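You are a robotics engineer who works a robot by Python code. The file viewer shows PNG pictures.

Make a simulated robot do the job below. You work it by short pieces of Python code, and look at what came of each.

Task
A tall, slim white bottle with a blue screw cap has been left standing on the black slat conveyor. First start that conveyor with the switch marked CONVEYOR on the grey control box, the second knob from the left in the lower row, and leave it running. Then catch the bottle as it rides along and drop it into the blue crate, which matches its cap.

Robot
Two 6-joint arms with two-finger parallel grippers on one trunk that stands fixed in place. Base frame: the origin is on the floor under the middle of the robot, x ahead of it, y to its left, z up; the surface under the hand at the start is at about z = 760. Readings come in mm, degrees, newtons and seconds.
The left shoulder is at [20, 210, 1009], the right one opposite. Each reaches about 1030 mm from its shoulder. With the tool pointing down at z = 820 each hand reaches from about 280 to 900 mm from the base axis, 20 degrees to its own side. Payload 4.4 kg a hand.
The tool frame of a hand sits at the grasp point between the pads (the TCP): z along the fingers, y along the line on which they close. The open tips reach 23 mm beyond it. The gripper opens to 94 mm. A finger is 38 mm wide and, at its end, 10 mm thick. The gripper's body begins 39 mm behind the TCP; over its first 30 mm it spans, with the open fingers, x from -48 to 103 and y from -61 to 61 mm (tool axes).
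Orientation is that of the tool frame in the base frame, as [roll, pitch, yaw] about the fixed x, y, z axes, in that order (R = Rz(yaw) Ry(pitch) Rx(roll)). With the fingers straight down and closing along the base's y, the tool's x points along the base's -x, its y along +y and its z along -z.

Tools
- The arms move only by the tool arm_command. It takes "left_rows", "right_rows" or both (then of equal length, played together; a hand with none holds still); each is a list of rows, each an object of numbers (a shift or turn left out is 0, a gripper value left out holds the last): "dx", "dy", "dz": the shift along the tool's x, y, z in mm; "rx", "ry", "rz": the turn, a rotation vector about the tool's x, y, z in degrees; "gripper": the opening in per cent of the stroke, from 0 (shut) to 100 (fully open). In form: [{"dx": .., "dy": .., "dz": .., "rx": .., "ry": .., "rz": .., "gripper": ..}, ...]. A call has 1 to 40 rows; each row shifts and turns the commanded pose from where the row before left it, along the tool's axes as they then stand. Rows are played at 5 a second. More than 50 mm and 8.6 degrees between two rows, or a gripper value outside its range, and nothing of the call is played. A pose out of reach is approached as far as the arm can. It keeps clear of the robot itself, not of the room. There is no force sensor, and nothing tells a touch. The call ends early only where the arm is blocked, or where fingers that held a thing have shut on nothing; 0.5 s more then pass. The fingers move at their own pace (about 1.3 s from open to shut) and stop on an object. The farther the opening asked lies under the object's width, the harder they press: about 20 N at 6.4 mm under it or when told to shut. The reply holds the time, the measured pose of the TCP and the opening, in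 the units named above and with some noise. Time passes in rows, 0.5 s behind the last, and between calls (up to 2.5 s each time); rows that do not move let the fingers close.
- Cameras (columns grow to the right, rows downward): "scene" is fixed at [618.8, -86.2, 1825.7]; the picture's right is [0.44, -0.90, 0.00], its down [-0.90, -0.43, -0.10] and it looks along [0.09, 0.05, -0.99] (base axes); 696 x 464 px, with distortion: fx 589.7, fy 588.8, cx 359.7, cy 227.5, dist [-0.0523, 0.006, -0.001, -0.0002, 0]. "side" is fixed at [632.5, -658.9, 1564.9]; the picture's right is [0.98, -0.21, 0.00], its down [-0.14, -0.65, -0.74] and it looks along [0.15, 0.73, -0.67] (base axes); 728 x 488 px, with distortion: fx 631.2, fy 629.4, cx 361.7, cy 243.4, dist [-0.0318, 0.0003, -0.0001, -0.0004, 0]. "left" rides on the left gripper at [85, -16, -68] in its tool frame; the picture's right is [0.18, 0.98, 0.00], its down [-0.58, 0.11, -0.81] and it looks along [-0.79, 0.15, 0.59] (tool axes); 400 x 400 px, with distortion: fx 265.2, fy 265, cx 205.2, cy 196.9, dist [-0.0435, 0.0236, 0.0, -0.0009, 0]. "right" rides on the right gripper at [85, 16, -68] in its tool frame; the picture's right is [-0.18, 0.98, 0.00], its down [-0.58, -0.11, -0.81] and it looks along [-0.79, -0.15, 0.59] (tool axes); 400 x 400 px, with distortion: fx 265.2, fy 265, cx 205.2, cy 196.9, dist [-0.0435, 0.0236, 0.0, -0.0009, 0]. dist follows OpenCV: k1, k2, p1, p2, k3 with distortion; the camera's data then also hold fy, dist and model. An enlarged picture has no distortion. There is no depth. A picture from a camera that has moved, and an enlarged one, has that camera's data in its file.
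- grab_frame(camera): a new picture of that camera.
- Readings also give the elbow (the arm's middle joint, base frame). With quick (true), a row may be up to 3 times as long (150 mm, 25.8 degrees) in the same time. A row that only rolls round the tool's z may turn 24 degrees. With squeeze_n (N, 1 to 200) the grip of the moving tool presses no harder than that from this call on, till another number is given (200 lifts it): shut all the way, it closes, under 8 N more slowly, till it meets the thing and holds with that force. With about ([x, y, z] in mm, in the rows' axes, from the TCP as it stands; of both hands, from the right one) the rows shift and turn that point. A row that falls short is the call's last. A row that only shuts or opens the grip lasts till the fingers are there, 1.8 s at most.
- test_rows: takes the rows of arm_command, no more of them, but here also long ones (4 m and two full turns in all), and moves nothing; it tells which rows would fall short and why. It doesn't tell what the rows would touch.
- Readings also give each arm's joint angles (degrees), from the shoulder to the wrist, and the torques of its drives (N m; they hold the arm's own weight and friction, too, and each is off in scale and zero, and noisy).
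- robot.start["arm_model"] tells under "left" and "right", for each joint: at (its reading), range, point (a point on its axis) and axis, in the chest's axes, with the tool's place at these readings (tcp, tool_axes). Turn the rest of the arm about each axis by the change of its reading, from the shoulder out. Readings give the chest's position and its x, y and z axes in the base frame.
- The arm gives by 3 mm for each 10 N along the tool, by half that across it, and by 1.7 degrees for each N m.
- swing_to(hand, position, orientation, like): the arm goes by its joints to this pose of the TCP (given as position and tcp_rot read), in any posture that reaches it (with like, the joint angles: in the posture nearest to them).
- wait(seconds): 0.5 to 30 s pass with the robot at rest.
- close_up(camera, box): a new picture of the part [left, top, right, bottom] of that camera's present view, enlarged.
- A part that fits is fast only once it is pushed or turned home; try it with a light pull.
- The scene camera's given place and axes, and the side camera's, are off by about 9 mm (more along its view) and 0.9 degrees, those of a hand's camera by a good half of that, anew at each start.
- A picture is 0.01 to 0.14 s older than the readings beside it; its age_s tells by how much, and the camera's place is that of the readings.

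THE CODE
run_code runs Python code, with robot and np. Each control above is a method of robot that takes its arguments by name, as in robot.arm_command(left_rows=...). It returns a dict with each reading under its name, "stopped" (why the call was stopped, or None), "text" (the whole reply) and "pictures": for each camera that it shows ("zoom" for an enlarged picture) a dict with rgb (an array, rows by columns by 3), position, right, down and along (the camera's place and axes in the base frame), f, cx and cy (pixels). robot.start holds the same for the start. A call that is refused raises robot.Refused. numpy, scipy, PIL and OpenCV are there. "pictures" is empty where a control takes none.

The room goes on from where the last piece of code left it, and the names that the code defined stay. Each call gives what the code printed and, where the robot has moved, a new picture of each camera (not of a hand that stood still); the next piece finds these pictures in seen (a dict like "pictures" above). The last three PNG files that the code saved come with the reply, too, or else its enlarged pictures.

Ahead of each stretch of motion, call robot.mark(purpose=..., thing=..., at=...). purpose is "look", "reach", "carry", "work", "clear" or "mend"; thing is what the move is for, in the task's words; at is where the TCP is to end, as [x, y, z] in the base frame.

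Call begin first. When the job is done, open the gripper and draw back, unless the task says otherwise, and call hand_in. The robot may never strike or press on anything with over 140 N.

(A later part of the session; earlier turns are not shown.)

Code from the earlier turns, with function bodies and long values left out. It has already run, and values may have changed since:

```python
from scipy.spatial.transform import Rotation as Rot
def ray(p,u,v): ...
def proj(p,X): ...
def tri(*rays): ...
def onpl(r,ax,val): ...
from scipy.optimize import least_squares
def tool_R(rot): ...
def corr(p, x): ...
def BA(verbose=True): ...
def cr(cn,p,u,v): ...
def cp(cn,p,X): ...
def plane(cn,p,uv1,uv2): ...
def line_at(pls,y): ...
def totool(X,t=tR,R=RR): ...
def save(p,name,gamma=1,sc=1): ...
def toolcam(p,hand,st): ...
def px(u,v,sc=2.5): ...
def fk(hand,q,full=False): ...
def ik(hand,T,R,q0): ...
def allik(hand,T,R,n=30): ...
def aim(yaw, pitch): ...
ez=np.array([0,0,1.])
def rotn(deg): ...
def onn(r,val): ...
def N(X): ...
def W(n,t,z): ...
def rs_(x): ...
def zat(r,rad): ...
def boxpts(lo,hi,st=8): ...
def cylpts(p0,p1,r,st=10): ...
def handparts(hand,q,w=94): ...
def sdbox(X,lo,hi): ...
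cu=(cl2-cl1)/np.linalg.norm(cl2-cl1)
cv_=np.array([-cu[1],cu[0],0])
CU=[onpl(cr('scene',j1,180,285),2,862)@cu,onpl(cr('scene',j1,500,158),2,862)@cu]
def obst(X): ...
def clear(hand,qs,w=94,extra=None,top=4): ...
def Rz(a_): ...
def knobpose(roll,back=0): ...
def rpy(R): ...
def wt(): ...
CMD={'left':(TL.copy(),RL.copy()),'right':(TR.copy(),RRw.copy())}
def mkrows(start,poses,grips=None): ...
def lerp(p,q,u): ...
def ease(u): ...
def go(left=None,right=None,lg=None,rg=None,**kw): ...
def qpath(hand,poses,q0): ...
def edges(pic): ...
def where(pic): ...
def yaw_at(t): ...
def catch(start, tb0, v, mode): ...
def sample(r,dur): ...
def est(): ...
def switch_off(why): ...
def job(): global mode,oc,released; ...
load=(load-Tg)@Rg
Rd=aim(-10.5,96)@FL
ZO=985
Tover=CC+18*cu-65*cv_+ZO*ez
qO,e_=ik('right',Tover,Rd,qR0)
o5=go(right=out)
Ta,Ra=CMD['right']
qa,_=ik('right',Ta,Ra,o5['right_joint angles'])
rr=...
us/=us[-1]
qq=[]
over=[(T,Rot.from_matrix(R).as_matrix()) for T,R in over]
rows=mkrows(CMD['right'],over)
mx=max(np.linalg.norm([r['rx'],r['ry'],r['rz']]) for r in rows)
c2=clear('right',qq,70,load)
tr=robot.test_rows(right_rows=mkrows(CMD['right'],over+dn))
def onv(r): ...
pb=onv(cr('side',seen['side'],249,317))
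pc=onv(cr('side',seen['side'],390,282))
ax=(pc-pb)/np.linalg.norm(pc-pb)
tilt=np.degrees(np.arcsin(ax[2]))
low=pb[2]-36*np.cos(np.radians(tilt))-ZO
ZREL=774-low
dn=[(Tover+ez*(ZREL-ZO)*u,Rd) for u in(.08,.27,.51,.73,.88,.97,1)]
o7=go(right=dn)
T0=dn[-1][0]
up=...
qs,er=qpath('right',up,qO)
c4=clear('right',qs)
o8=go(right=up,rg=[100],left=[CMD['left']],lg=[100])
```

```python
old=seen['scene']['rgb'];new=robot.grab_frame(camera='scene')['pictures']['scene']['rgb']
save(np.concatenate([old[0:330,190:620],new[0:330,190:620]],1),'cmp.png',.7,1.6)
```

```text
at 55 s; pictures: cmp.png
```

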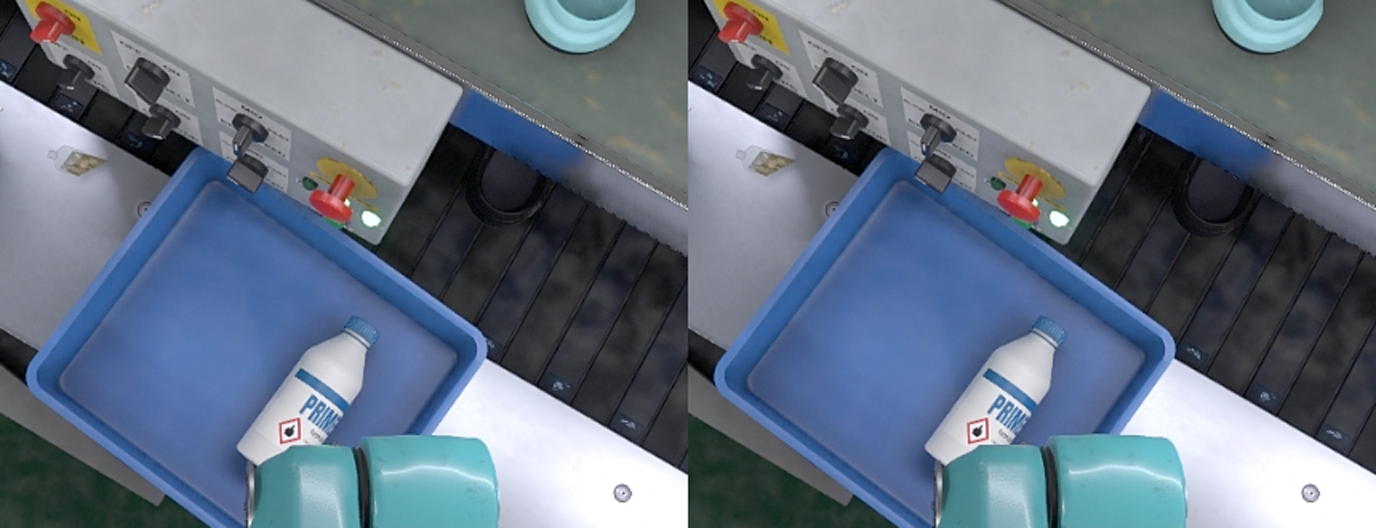

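Request:
hand_in()

```text
Handed in.
```

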